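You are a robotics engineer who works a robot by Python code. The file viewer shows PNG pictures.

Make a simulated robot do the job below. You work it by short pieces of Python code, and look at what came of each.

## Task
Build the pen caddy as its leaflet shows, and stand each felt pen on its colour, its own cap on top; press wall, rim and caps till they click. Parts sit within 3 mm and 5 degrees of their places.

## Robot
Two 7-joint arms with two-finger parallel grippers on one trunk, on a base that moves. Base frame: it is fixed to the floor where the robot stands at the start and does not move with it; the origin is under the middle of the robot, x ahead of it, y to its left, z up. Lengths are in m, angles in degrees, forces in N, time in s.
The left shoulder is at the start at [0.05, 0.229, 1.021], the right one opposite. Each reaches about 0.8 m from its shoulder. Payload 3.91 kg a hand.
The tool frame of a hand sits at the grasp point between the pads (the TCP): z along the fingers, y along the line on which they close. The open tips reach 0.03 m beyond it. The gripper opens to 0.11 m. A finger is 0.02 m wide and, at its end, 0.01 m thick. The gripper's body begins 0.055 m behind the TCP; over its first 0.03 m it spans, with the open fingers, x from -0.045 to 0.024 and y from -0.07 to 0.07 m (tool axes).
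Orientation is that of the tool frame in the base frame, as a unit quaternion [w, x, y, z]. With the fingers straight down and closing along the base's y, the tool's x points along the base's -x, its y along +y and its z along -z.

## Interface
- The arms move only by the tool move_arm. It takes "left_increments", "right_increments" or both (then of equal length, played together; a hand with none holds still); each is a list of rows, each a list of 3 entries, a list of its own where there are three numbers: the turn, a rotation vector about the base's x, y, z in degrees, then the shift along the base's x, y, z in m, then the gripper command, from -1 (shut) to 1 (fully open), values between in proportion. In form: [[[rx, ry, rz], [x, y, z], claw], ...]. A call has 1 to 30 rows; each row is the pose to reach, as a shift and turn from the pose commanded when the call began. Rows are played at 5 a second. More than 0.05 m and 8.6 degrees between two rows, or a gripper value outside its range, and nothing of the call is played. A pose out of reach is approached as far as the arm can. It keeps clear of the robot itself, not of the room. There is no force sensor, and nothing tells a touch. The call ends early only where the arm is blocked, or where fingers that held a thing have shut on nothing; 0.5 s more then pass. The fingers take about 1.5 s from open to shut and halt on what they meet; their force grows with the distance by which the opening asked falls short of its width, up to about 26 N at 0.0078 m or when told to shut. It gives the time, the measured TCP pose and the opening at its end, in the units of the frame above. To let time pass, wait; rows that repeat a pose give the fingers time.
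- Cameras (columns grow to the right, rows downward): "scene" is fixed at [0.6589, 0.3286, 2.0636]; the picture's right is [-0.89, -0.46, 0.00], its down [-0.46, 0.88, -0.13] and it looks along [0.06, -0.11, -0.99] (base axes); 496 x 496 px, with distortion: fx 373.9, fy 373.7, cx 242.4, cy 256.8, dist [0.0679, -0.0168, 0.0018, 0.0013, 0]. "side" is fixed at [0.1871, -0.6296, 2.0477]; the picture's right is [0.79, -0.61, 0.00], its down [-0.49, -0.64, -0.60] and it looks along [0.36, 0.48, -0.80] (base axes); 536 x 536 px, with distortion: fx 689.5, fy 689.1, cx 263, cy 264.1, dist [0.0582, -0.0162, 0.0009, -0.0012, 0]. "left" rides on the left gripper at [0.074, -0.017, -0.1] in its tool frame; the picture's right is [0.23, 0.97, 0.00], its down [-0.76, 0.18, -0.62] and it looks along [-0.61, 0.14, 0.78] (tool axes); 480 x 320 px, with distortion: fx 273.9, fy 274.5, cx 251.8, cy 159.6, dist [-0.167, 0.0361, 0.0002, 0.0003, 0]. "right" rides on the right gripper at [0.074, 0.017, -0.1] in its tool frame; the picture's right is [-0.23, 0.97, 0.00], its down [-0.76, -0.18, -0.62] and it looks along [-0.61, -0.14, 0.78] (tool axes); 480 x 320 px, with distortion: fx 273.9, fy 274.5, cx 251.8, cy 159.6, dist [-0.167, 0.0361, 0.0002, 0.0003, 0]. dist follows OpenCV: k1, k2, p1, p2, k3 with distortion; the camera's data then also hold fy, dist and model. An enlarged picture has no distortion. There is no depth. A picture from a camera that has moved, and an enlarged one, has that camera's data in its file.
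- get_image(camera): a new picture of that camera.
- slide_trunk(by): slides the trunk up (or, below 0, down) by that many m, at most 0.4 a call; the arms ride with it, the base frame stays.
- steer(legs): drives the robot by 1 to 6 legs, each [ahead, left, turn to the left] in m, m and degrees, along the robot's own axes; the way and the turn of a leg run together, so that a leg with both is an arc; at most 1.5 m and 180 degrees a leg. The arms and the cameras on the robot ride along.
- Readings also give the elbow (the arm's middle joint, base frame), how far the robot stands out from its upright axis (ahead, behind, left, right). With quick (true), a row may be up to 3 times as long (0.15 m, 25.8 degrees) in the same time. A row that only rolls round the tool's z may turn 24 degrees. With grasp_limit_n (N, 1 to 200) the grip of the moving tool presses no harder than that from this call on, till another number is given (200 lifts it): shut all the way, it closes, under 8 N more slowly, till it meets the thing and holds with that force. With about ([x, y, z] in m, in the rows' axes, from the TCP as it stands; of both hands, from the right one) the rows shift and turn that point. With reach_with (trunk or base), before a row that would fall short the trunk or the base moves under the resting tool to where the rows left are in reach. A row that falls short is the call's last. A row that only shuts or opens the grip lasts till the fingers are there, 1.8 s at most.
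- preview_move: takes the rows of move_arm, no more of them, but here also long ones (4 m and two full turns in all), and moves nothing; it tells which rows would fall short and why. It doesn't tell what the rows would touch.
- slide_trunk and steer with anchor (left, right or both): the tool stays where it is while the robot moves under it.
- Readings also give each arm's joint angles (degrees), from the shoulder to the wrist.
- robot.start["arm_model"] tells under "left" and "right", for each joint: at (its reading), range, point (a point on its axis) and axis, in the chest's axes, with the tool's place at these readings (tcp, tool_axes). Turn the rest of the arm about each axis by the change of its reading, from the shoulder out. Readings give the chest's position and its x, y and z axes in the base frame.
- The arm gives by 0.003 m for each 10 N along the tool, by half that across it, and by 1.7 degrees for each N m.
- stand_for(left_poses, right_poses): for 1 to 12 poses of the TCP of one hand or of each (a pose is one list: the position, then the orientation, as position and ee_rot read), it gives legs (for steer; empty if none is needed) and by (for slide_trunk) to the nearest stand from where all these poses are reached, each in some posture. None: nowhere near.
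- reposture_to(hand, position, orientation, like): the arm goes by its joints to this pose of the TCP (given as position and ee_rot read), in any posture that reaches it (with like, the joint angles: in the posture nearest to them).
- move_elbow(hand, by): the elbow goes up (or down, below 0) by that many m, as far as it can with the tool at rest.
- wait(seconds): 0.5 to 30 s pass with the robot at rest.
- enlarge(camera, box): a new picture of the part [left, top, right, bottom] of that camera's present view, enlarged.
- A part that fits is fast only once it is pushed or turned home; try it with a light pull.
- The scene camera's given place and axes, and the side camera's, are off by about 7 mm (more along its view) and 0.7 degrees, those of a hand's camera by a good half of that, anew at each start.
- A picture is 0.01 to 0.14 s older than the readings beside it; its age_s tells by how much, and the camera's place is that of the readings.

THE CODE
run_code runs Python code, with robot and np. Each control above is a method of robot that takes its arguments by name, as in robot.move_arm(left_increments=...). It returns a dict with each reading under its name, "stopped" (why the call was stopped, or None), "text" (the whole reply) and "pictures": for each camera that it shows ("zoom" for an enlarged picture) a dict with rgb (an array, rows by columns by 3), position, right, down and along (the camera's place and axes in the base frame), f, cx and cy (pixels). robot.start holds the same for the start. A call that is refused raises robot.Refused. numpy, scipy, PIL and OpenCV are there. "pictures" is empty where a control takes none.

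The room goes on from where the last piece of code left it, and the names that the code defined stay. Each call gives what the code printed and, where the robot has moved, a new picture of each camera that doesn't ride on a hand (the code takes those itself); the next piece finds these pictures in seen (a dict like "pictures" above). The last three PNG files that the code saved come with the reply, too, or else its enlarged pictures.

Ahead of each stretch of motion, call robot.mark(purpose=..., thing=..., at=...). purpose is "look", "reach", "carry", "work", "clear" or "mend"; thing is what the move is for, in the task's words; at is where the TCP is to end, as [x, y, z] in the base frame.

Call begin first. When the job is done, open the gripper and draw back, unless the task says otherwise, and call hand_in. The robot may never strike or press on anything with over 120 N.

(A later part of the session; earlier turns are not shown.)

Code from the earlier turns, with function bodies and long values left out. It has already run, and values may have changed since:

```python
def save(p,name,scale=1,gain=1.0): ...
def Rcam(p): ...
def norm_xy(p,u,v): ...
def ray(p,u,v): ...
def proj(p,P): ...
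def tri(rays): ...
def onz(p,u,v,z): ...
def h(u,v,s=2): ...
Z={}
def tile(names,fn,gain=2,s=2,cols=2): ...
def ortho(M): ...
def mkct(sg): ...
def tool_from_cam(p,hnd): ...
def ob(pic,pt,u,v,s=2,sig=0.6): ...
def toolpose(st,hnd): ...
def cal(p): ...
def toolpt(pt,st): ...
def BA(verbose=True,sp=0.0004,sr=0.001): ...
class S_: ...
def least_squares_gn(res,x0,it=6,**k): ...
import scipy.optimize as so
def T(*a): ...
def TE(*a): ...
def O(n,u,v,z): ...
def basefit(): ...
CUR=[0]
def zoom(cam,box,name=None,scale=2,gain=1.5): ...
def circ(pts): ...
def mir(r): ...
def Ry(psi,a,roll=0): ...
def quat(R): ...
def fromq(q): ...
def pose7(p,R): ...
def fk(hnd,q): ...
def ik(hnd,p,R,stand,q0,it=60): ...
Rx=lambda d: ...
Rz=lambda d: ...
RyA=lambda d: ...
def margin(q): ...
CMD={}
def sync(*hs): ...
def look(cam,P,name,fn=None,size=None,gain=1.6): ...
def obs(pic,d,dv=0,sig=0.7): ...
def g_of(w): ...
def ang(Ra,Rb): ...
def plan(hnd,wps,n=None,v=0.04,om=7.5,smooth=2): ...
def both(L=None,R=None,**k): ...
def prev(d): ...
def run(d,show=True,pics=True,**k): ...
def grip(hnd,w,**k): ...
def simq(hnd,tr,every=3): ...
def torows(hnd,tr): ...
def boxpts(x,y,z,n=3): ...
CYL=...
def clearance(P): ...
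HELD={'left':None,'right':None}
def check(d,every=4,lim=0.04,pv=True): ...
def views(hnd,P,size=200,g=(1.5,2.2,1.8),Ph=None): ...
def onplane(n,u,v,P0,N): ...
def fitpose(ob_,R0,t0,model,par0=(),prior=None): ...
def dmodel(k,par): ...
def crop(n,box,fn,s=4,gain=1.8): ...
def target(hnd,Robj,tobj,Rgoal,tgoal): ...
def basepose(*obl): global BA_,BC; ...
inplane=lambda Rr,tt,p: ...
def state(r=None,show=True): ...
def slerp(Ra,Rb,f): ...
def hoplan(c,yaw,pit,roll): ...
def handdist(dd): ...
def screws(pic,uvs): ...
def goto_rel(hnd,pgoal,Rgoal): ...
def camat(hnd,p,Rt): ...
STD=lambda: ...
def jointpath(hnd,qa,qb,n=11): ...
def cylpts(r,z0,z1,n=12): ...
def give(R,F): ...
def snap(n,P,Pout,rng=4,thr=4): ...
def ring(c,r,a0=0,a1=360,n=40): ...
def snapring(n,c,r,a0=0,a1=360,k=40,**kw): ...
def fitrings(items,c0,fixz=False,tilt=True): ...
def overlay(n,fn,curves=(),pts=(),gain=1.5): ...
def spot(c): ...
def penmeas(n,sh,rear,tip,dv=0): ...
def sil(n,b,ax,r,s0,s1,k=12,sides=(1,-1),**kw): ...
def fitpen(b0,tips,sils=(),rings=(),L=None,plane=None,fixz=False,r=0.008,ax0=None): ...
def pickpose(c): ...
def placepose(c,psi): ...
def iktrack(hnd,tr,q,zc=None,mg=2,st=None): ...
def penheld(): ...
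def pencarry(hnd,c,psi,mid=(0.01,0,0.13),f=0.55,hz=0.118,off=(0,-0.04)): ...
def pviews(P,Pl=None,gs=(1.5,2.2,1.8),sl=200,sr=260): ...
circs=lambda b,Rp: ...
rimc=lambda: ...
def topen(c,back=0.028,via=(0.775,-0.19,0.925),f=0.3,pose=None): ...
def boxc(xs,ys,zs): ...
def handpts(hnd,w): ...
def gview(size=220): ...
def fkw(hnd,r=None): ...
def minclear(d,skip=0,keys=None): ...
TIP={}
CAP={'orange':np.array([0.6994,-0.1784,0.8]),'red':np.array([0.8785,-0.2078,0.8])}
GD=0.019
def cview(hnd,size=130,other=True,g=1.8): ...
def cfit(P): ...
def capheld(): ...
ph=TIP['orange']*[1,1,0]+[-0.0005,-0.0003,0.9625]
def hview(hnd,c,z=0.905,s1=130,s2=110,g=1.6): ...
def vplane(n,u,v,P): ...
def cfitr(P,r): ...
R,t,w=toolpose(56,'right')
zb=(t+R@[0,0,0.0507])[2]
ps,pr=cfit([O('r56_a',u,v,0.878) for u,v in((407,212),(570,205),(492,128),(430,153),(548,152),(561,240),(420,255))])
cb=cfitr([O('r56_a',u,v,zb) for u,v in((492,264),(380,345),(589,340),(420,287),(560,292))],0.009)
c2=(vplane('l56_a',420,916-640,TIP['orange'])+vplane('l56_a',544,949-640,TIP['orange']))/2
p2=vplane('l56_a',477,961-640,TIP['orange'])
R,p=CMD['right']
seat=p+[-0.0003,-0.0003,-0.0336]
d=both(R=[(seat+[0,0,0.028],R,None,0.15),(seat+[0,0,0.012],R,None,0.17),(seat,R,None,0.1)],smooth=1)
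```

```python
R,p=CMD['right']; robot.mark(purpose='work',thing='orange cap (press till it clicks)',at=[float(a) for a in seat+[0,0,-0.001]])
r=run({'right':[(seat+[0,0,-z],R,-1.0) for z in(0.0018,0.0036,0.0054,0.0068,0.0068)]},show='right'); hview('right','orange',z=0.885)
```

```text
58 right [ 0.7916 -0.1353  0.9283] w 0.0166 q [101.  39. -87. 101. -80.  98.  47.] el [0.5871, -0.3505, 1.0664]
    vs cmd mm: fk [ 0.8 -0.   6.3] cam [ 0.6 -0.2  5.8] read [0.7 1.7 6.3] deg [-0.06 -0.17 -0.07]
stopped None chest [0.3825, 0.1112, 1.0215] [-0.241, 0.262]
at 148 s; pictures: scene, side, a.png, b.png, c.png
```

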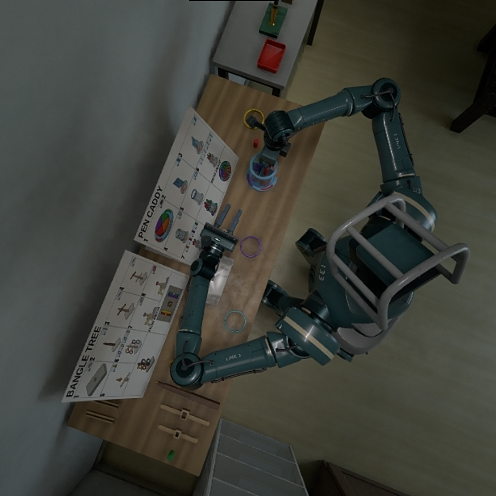

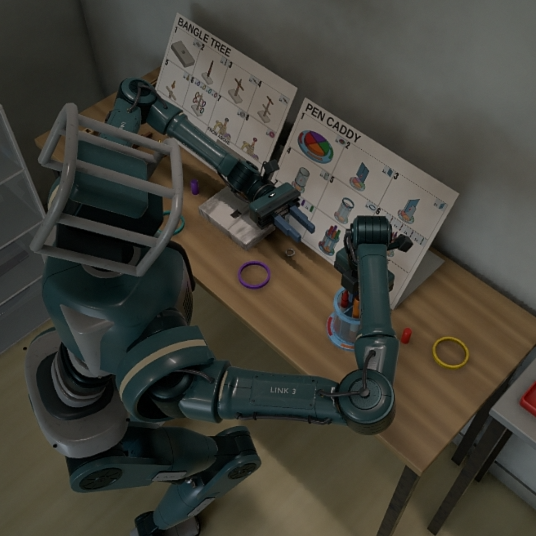

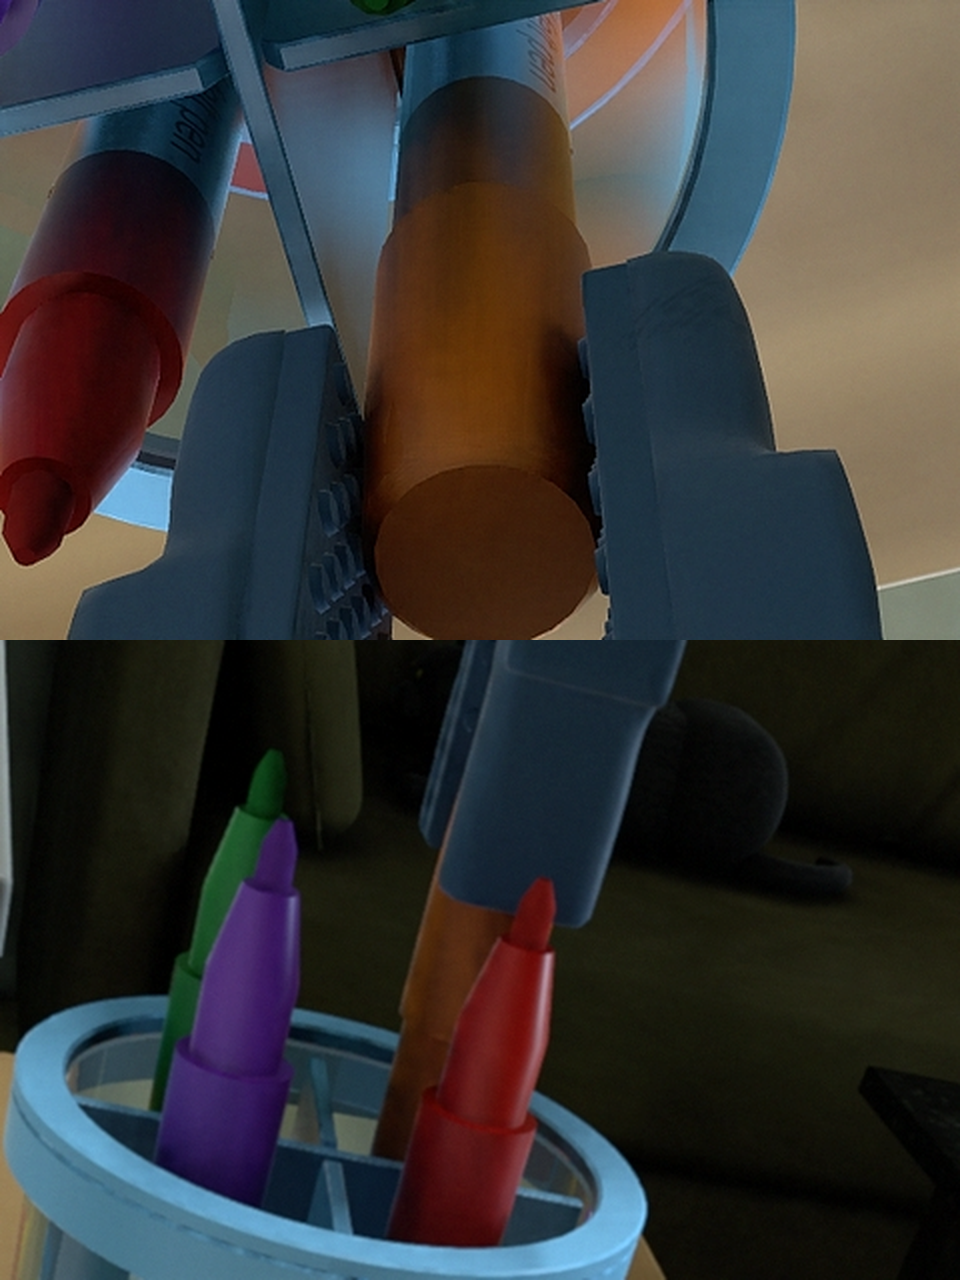

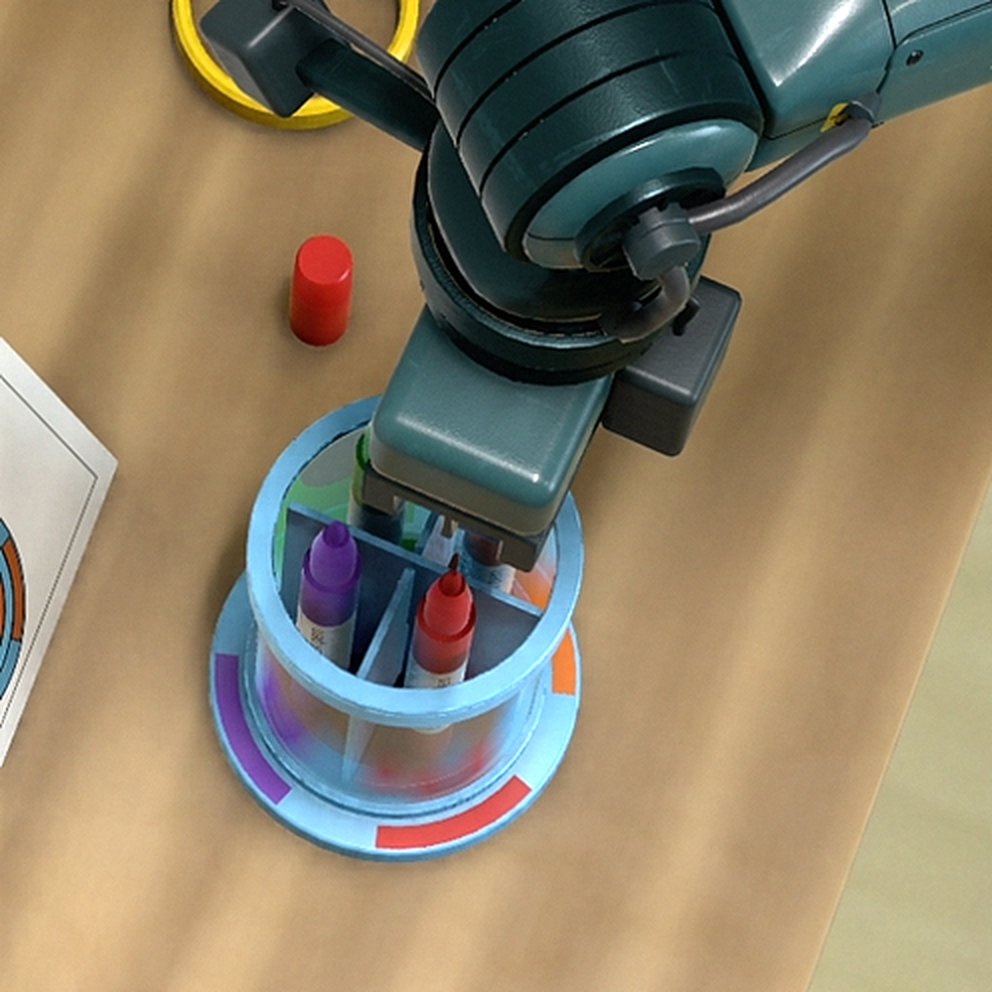

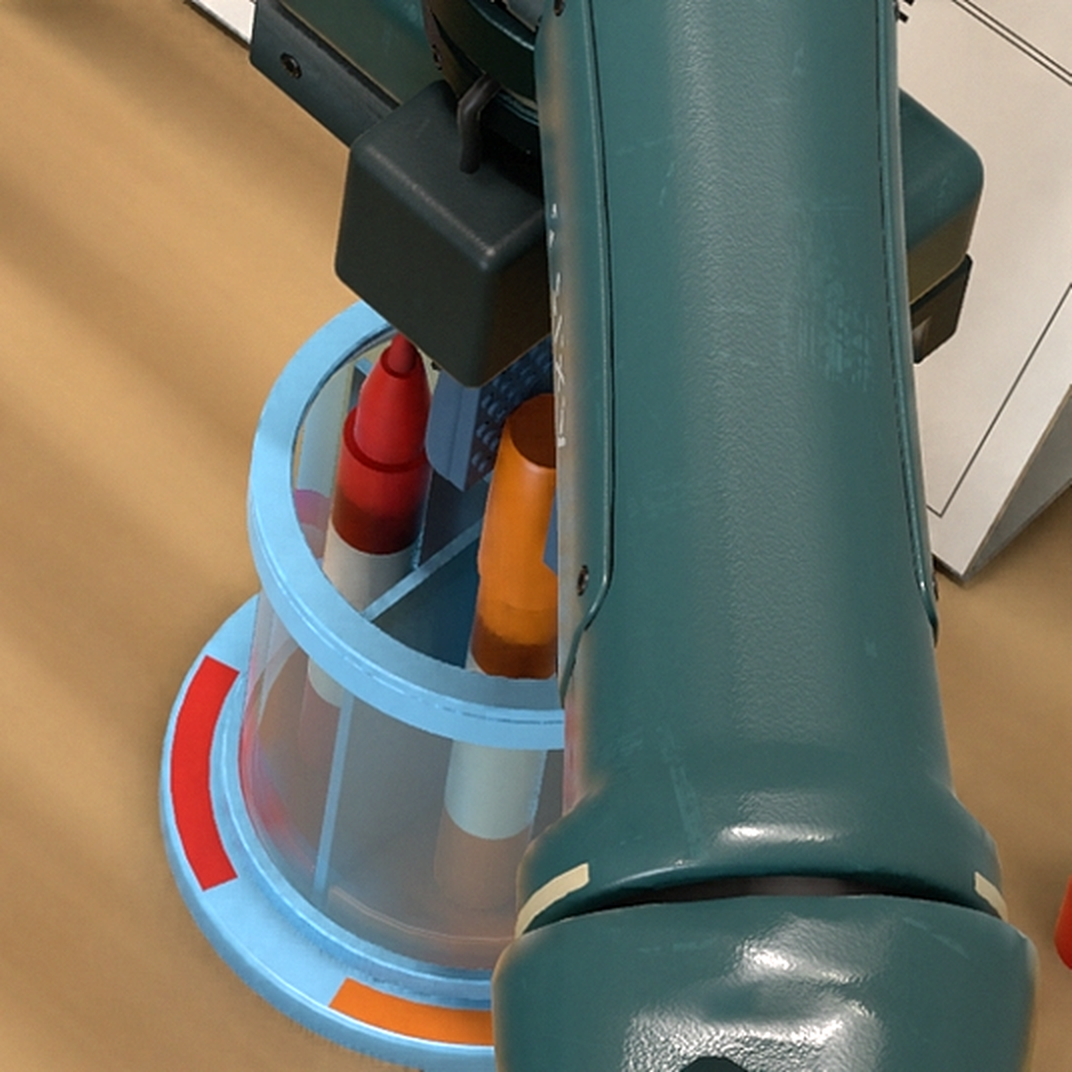

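```python
R,p=CMD['right']; robot.mark(purpose='work',thing='orange cap (light pull to check)',at=[float(a) for a in seat+[0,0,0.002]])
r=run({'right':[(seat+[x,0,z],R,-1.0) for x,z in((0,-0.004),(0,-0.0012),(-0.0003,0.0008),(-0.0006,0.0022))]},show='right'); hview('right','orange',z=0.885)
```

```text
59 right [ 0.7902 -0.1358  0.9306] w 0.0166 q [101.  40. -86. 101. -79.  99.  47.] el [0.5894, -0.3508, 1.0701]
    vs cmd mm: fk [-0.2 -0.3 -0.5] cam [ 1.6  0.1 -1.1] read [-0.9 -0.3  0. ] deg [-0.06  0.05 -0.12]
stopped None chest [0.383, 0.1109, 1.0213] [-0.241, 0.262]
at 149 s; pictures: scene, side, a.png, b.png, c.png
```

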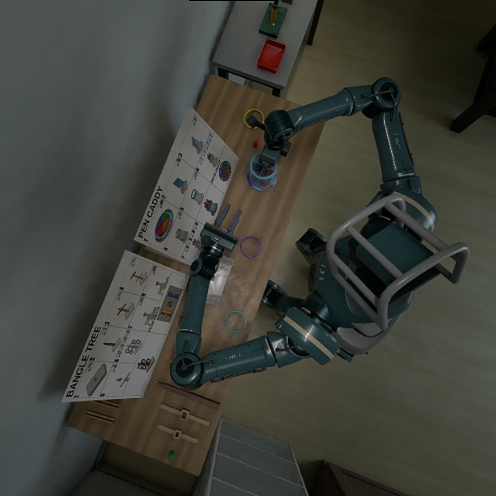

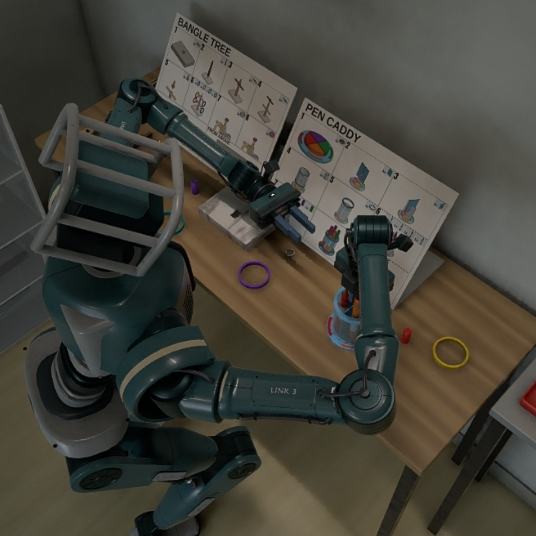

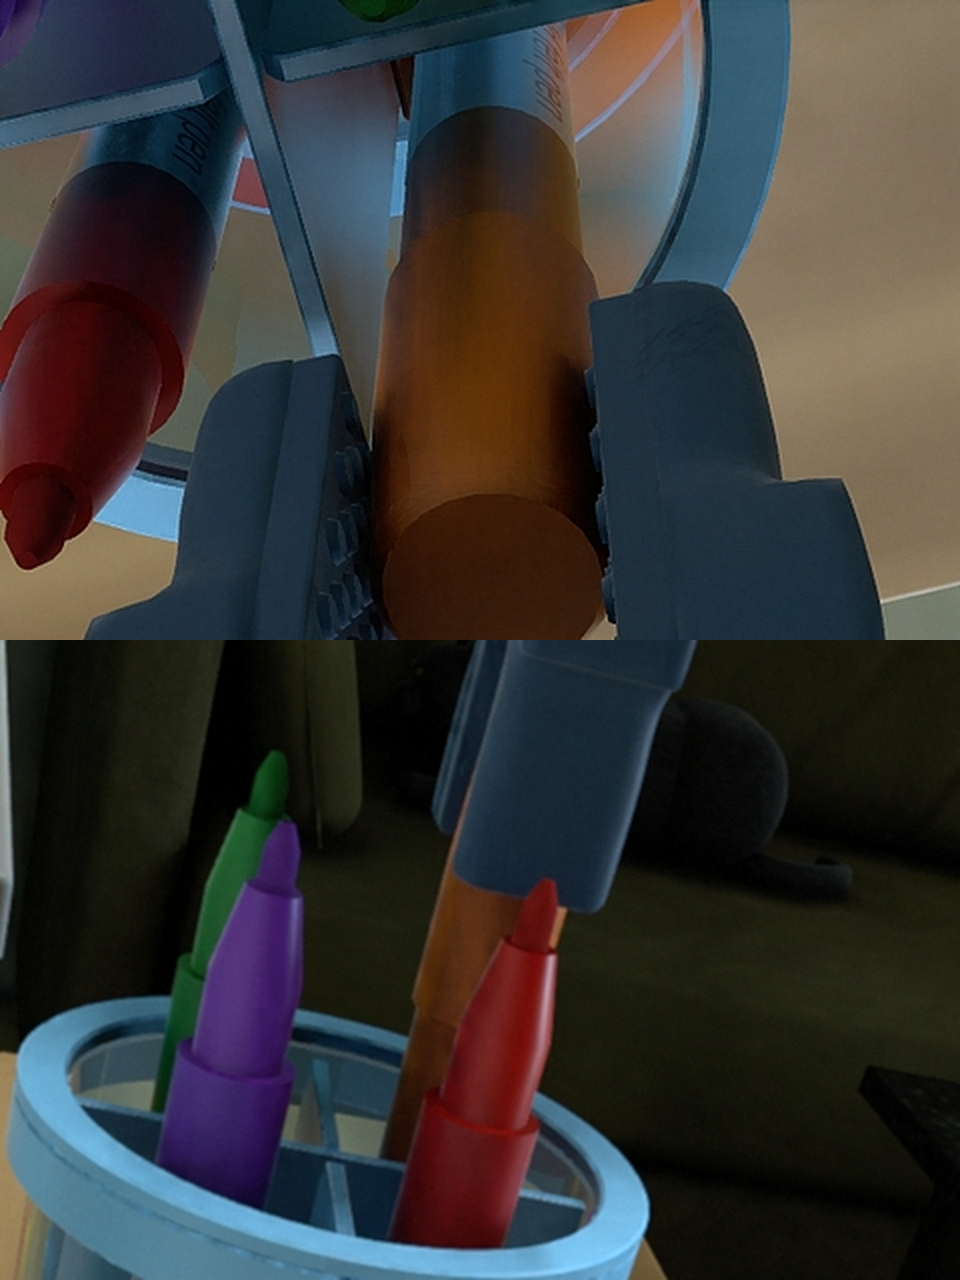

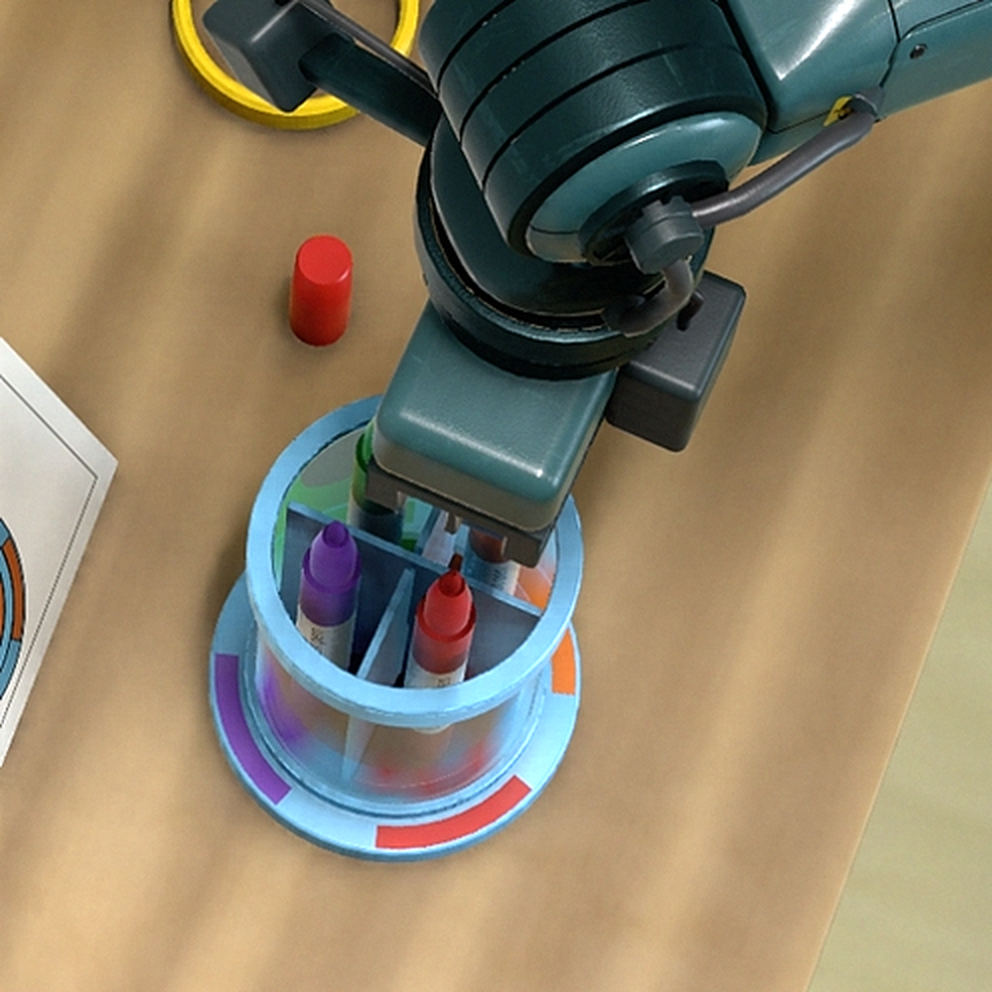

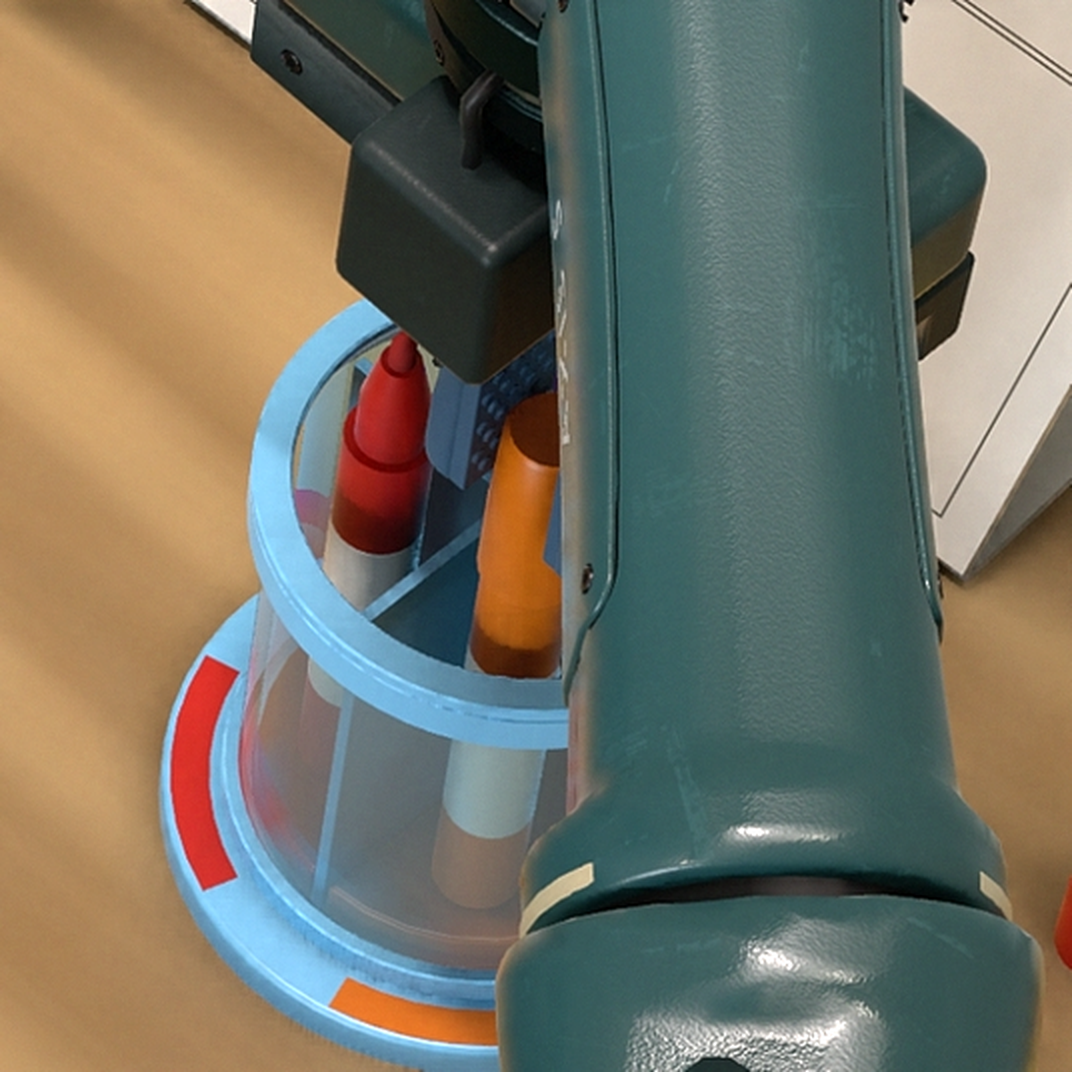

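```python
R,p=CMD['right']; p2=p+[0,0.0005,-0.0029]
robot.mark(purpose='carry',thing='capped orange felt pen',at=[float(a) for a in p2])
r=run({'right':[(p+[0,0.0005,-0.0016],R,-1.0),(p2,R,-1.0),(p2,R,-1.0)]},pics=False)
robot.mark(purpose='clear',thing='orange cap',at=[float(a) for a in p2+[0,0,0.035]])
r=grip('right',0.026,show='right'); HELD['right']=None
hview('right','orange',z=0.895,s1=200)
```

```text
60 right [ 0.7902 -0.1355  0.9274] w 0.0257 q [101.  40. -86. 101. -80.  98.  47.] el [0.5891, -0.3539, 1.069]
    vs cmd mm: fk [ 0.2 -0.4 -0.8] cam [-0.7 -0.4 -1. ] read [ 0.3 -0.2 -0.6] deg [-0.02  0.02 -0.09]
stopped None chest [0.3829, 0.1122, 1.0208] [-0.241, 0.262]
at 150 s; pictures: scene, side, a.png, b.png, c.png
```

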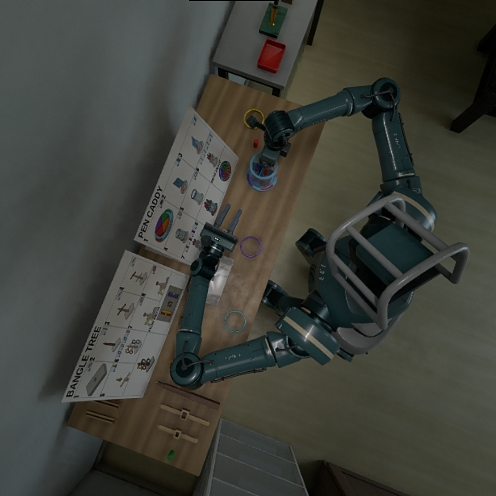

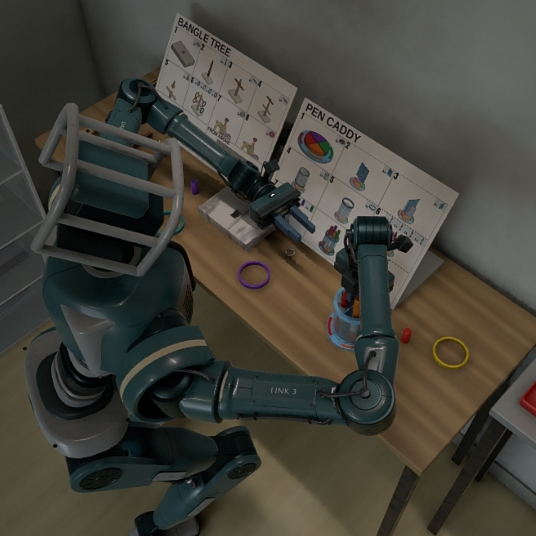

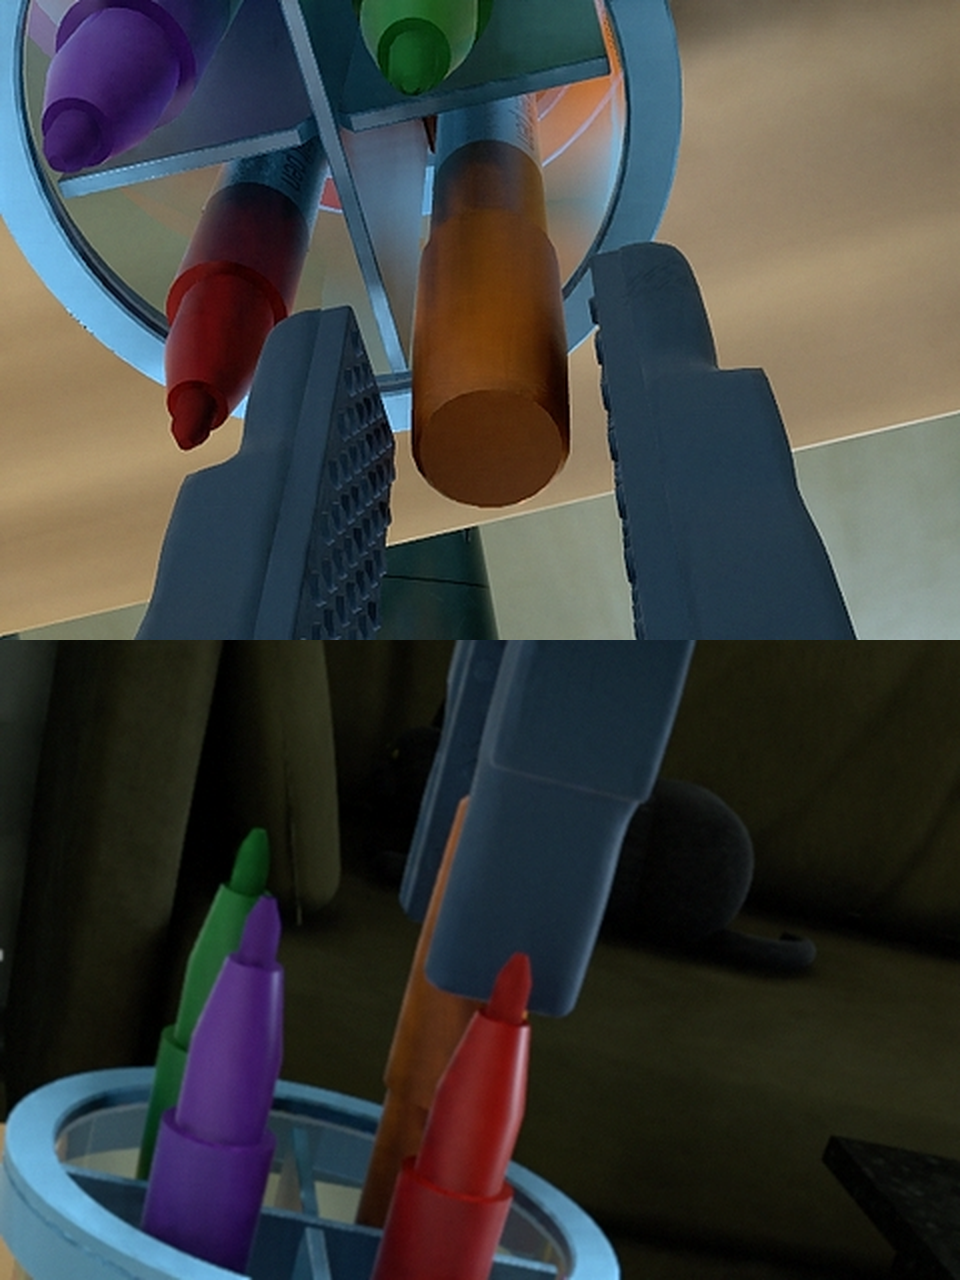

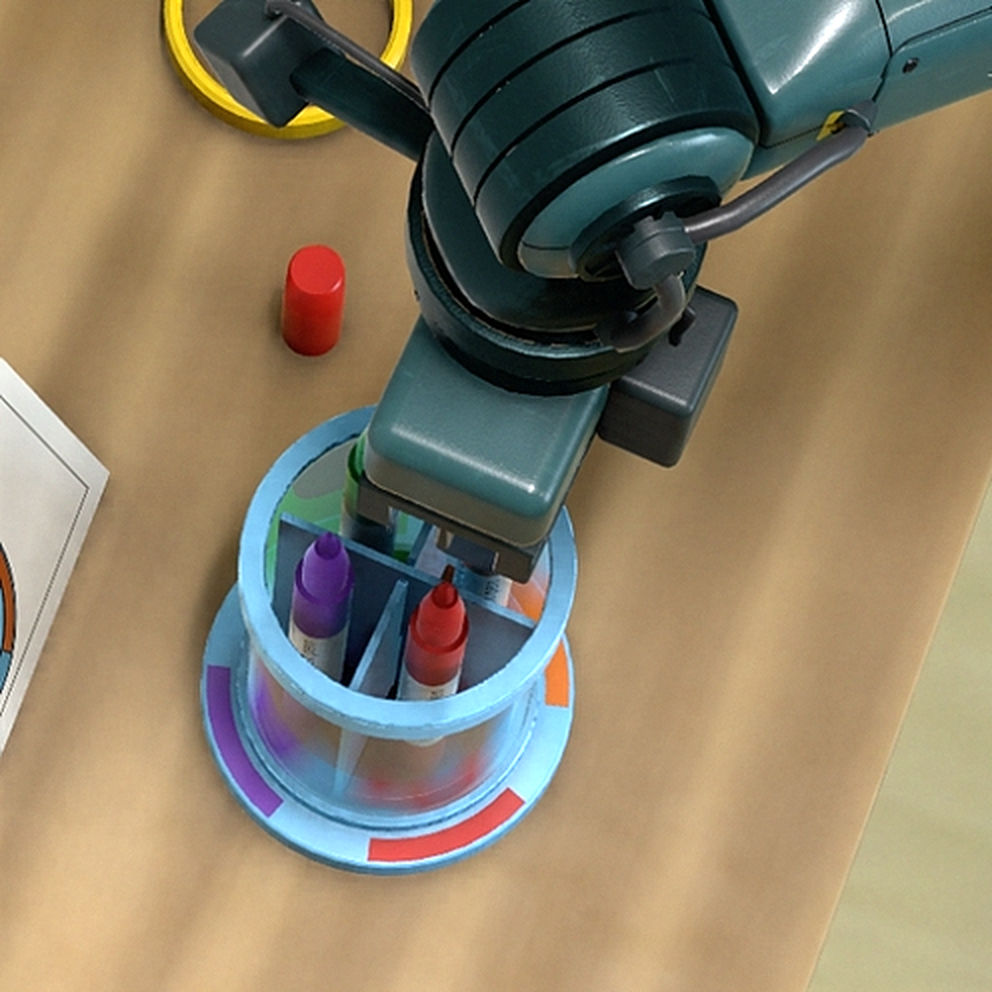

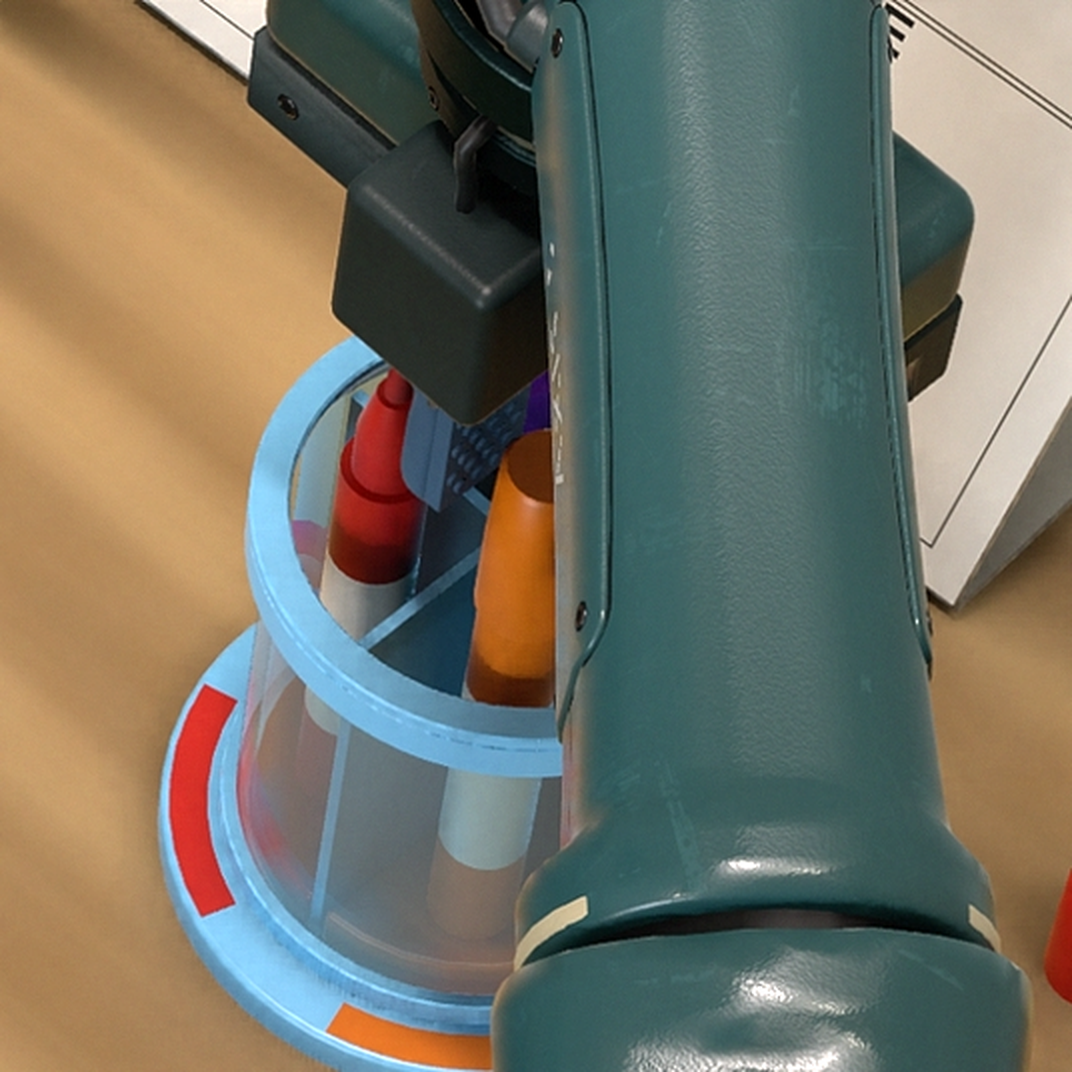

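```python
ct,rt=cfit([O('r60_a',u,v,0.918) for u,v in((491,389),(491,507),(420,448),(563,446))]); print(ct,rt,spot('orange'))
CYL['open']=(ct[0],ct[1],0.009,0.9185)
R,p=CMD['right']; pk=CAP['red']+[-0.0003,-0.0002,0.03-GD+0.0004]
w=[(p+[0,0,0.028],R,None,0.35),(p+[0.012,-0.016,0.042],R,0.028,0.7),(pk+[-0.025,-0.002,0.14],R,0.034),(pk+[0.002,-0.003,0.07],R,0.034),(pk+[0,0,0.026],R,0.034,0.6),(pk,R,0.034,0.25)]
d=both(R=w,smooth=1); check(d,every=4)
print([round(float(minclear({'right':[x]},0,['open','rpen','gpen','caddy'])),3) for x in d['right']])
assert minclear(d,3,['caddy','open','rpen','gpen','leaf0','leaf1'])>0.008
robot.mark(purpose='reach',thing='red cap',at=[float(a) for a in pk])
r=run(d,show='right'); cview('right',170,other=False)
```

```text
[ 0.7906 -0.136   0.918 ] 0.007381984022844444 [ 0.7908 -0.135   0.778 ]
right {('hand', 'gpen'): (0.0204, 0), ('hand', 'ppen'): (0.0203, 0), ('hand', 'rpen'): (0.0033, 0), ('hand', 'open'): (0.0033, 0), ('hand', 'caddy'): (0.0109, 12), ('hand', 'redcap'): (0.0081, 12), ('hand', 'table'): (0.0214, 12), ('hand', 'base'): (0.0325, 12)}
   0 [ 0.7902 -0.1351  0.9364] [102.  39. -86. 101. -79.  99.  47.] 0.0 el [ 0.588 -0.351  1.074]
   4 [ 0.8352 -0.1882  0.956 ] [103.  39. -86.  86. -81. 102.  33.] 0.0 el [ 0.59  -0.348  1.079]
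   8 [ 0.879  -0.2092  0.8542] [ 93.  36. -91.  77. -88.  92.  26.] 0.0 el [ 0.607 -0.338  1.035]
   12 [ 0.8782 -0.208   0.8114] [ 89.  36. -92.  77. -90.  87.  26.] 0.0 el [ 0.608 -0.338  1.016]
13 rows; every row is in reach
[0.003, 0.003, 0.011, 0.015, 0.027, 0.041, 0.04, 0.035, 0.026, 0.024, 0.018, 0.013, 0.011]
61 right [ 0.8785 -0.2081  0.8113] w 0.035 q [ 90.  36. -93.  77. -90.  87.  26.] el [0.6096, -0.3363, 1.0169]
    vs cmd mm: fk [ 0.  -0.1  0.1] cam [ 0.3 -0.1 -1.3] read [1.4 0.2 0.1] deg [-0.   -0.14 -0.03]
stopped None chest [0.3826, 0.1118, 1.0206] [-0.241, 0.262]
at 153 s; pictures: scene, side, a.png, b.png
```

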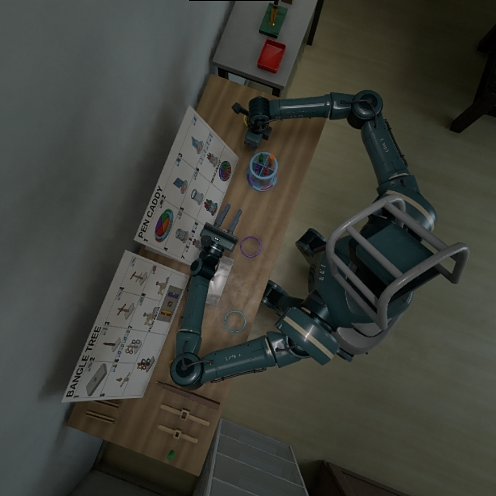

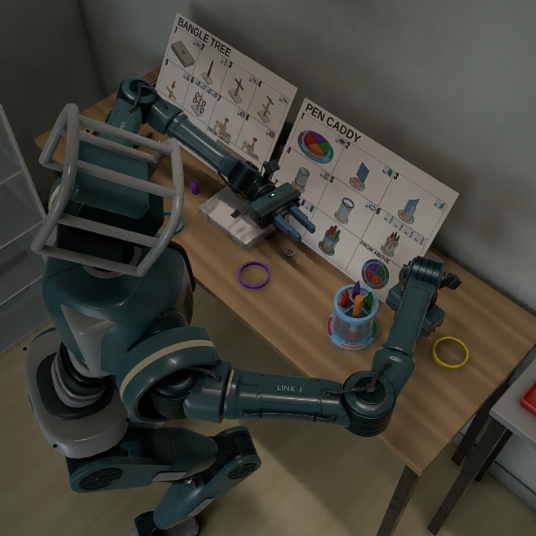

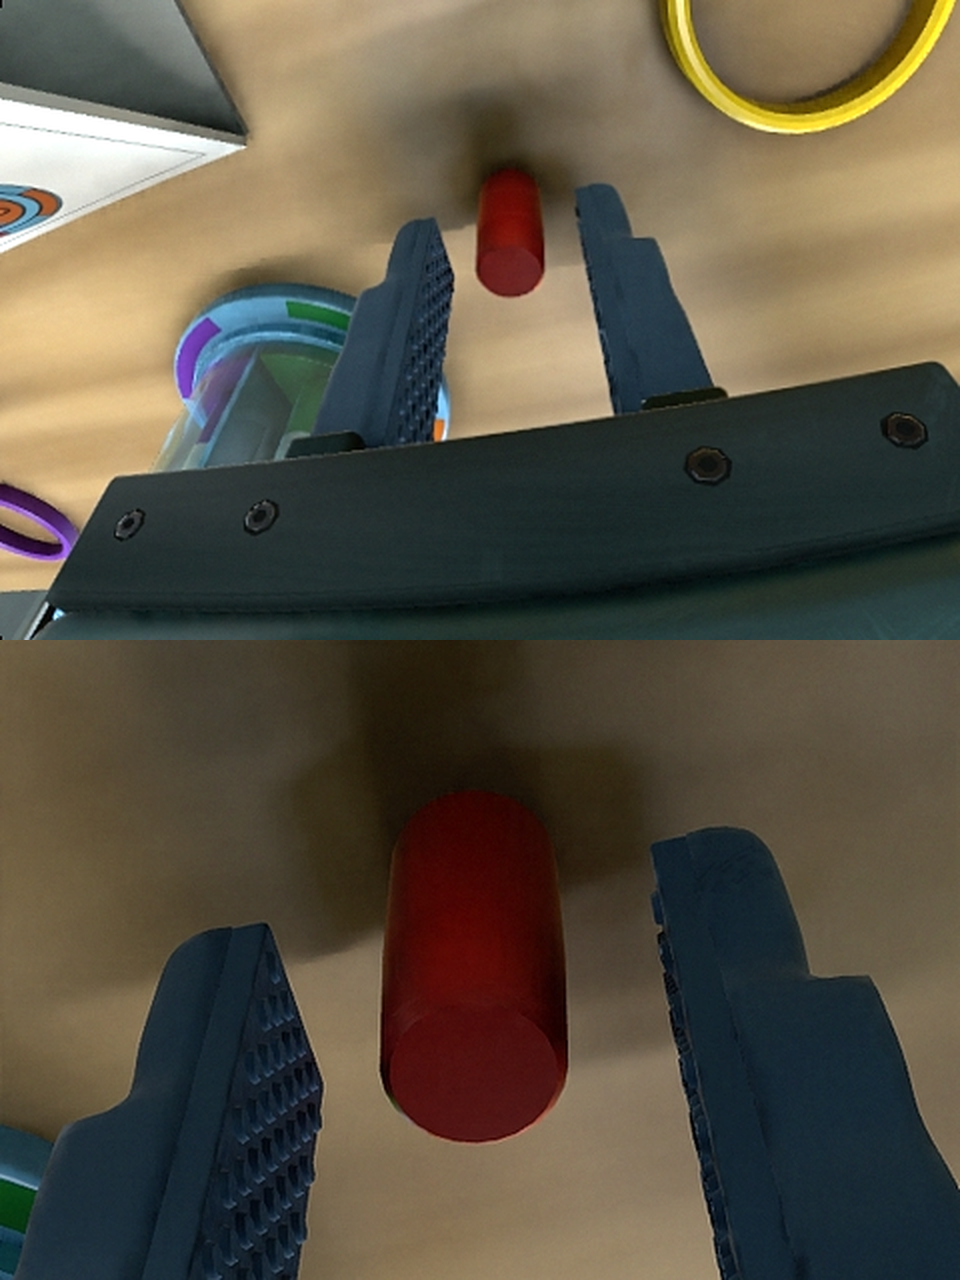

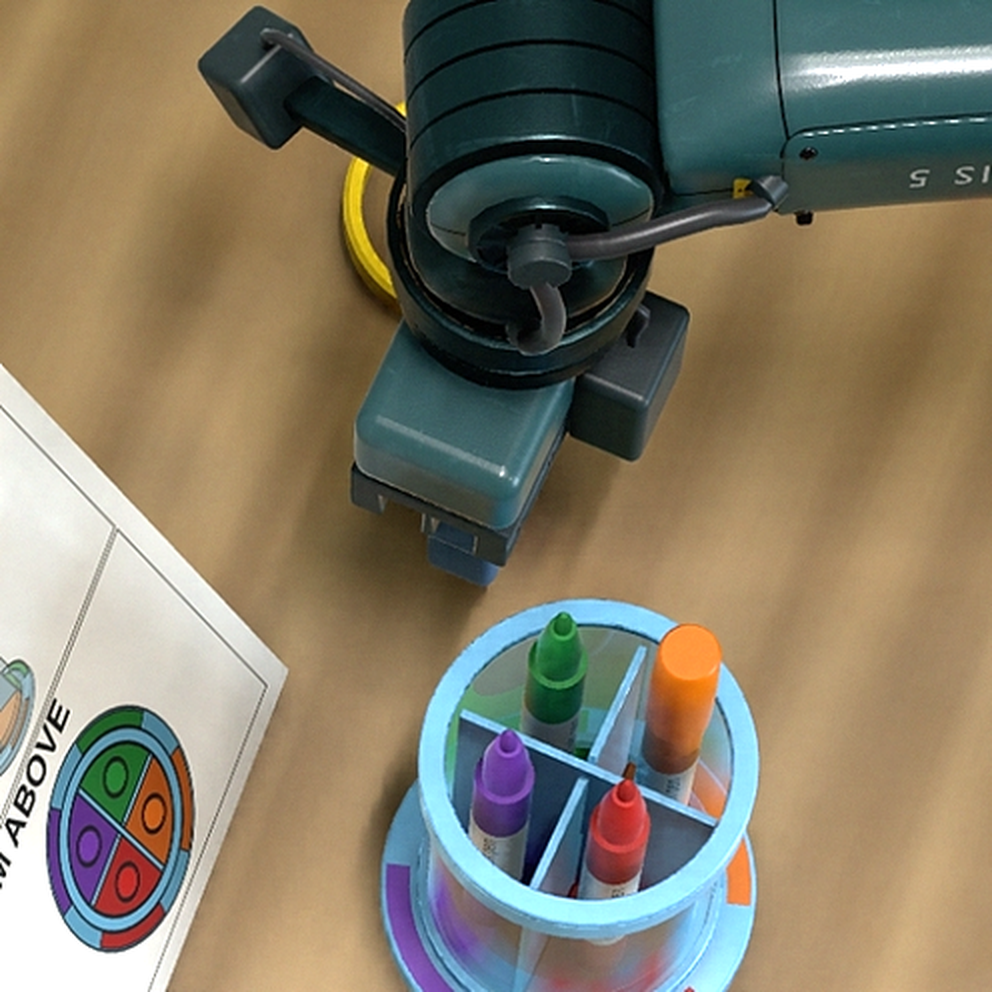

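```python
R,t,w=toolpose(61,'right')
ct,rt=cfit([O('r61_a',u,v-640,0.8) for u,v in((474,1003),(474,1142),(390,1074),(558,1071))]); off=R.T@(ct-t); print(ct,rt,off)
print(O('sc61_a',692,651,0.918))
r=grip('right',0.0,show='right'); assert 0.015<r['right_gripper_width']<0.018
HELD['right']=capheld(); CYL.pop('redcap')
R,p=CMD['right']; ph=TIP['red']*[1,1,0]+[-0.0007-off[0],-0.0005,0.9628]
w=[(p+[0.002,-0.002,0.03],R,None,0.7),(p+[-0.012,0.014,0.12],R,None),(ph+[0.05,-0.06,0.024],R,None),(ph+[0.003,0,0.026],R,None,0.8),(ph+[0,0,0.018],R,None,0.4),(ph,R,None,0.25)]
d=both(R=w,smooth=1); check(d,every=4)
print([round(float(minclear({'right':[x]},0,['open','rpen','gpen','caddy'])),3) for x in d['right']])
assert minclear({'right':d['right'][:-2]},0,['open','rpen','gpen','caddy'])>0.008
robot.mark(purpose='carry',thing='red cap',at=[float(ph[0]),float(ph[1]),0.929])
r=run(d,show='right'); hview('right','red')
```

```text
[ 0.8789 -0.2078  0.8   ] 0.0073532298520794966 [ 0.0003 -0.0003  0.0113]
[ 0.7905 -0.1365  0.918 ]
62 right [ 0.8785 -0.208   0.8113] w 0.0165 q [ 90.  36. -93.  77. -90.  87.  26.] el [0.6096, -0.3363, 1.0169]
    vs cmd mm: fk [ 0.  -0.1  0.1] cam [ 0.3 -0.1 -1.3] read [1.4 0.3 0.2] deg [-0.   -0.14 -0.03]
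stopped None chest [0.3826, 0.1118, 1.0206] [-0.241, 0.262]
right {('hand', 'table'): (0.0397, 0), ('hand', 'gpen'): (0.0221, 1), ('hand', 'caddy'): (0.0219, 0), ('held', 'table'): (0.019, 0), ('held', 'gpen'): (0.0222, 5), ('hand', 'open'): (0.0162, 10), ('held', 'open'): (0.0172, 9), ('held', 'ppen'): (0.0181, 10), ('held', 'rpen'): (0.0031, 10), ('hand', 'rpen'): (0.0238, 10), ('hand', 'ppen'): (0.0298, 10)}
   0 [ 0.8786 -0.2083  0.8297] [ 91.  36. -92.  77. -89.  89.  26.] 0.0 el [ 0.608 -0.338  1.026]
   4 [ 0.8497 -0.174   0.9624] [104.  35. -87.  82. -80. 102.  33.] 0.0 el [ 0.604 -0.333  1.085]
   8 [ 0.7904 -0.1021  0.9779] [106.  33. -84.  97. -75. 102.  51.] 0.0 el [ 0.605 -0.328  1.098]
   10 [ 0.7891 -0.1013  0.9628] [105.  34. -85.  99. -76. 101.  51.] 0.0 el [ 0.604 -0.33   1.091]
11 rows; every row is in reach
[0.022, 0.022, 0.039, 0.038, 0.03, 0.022, 0.02, 0.019, 0.018, 0.009, 0.003]
63 right [ 0.7891 -0.1006  0.9625] w 0.0164 q [108.  34. -89.  99. -74.  98.  51.] el [0.5992, -0.3309, 1.1025]
    vs cmd mm: fk [-0.   0.7  0.3] cam [ 0.7  0.5 -1.6] read [-0.2  0.8 -0.8] deg [ 0.02 -0.12 -0.02]
stopped None chest [0.3838, 0.1137, 1.0215] [-0.241, 0.262]
at 157 s; pictures: scene, side, a.png, b.png, c.png
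```

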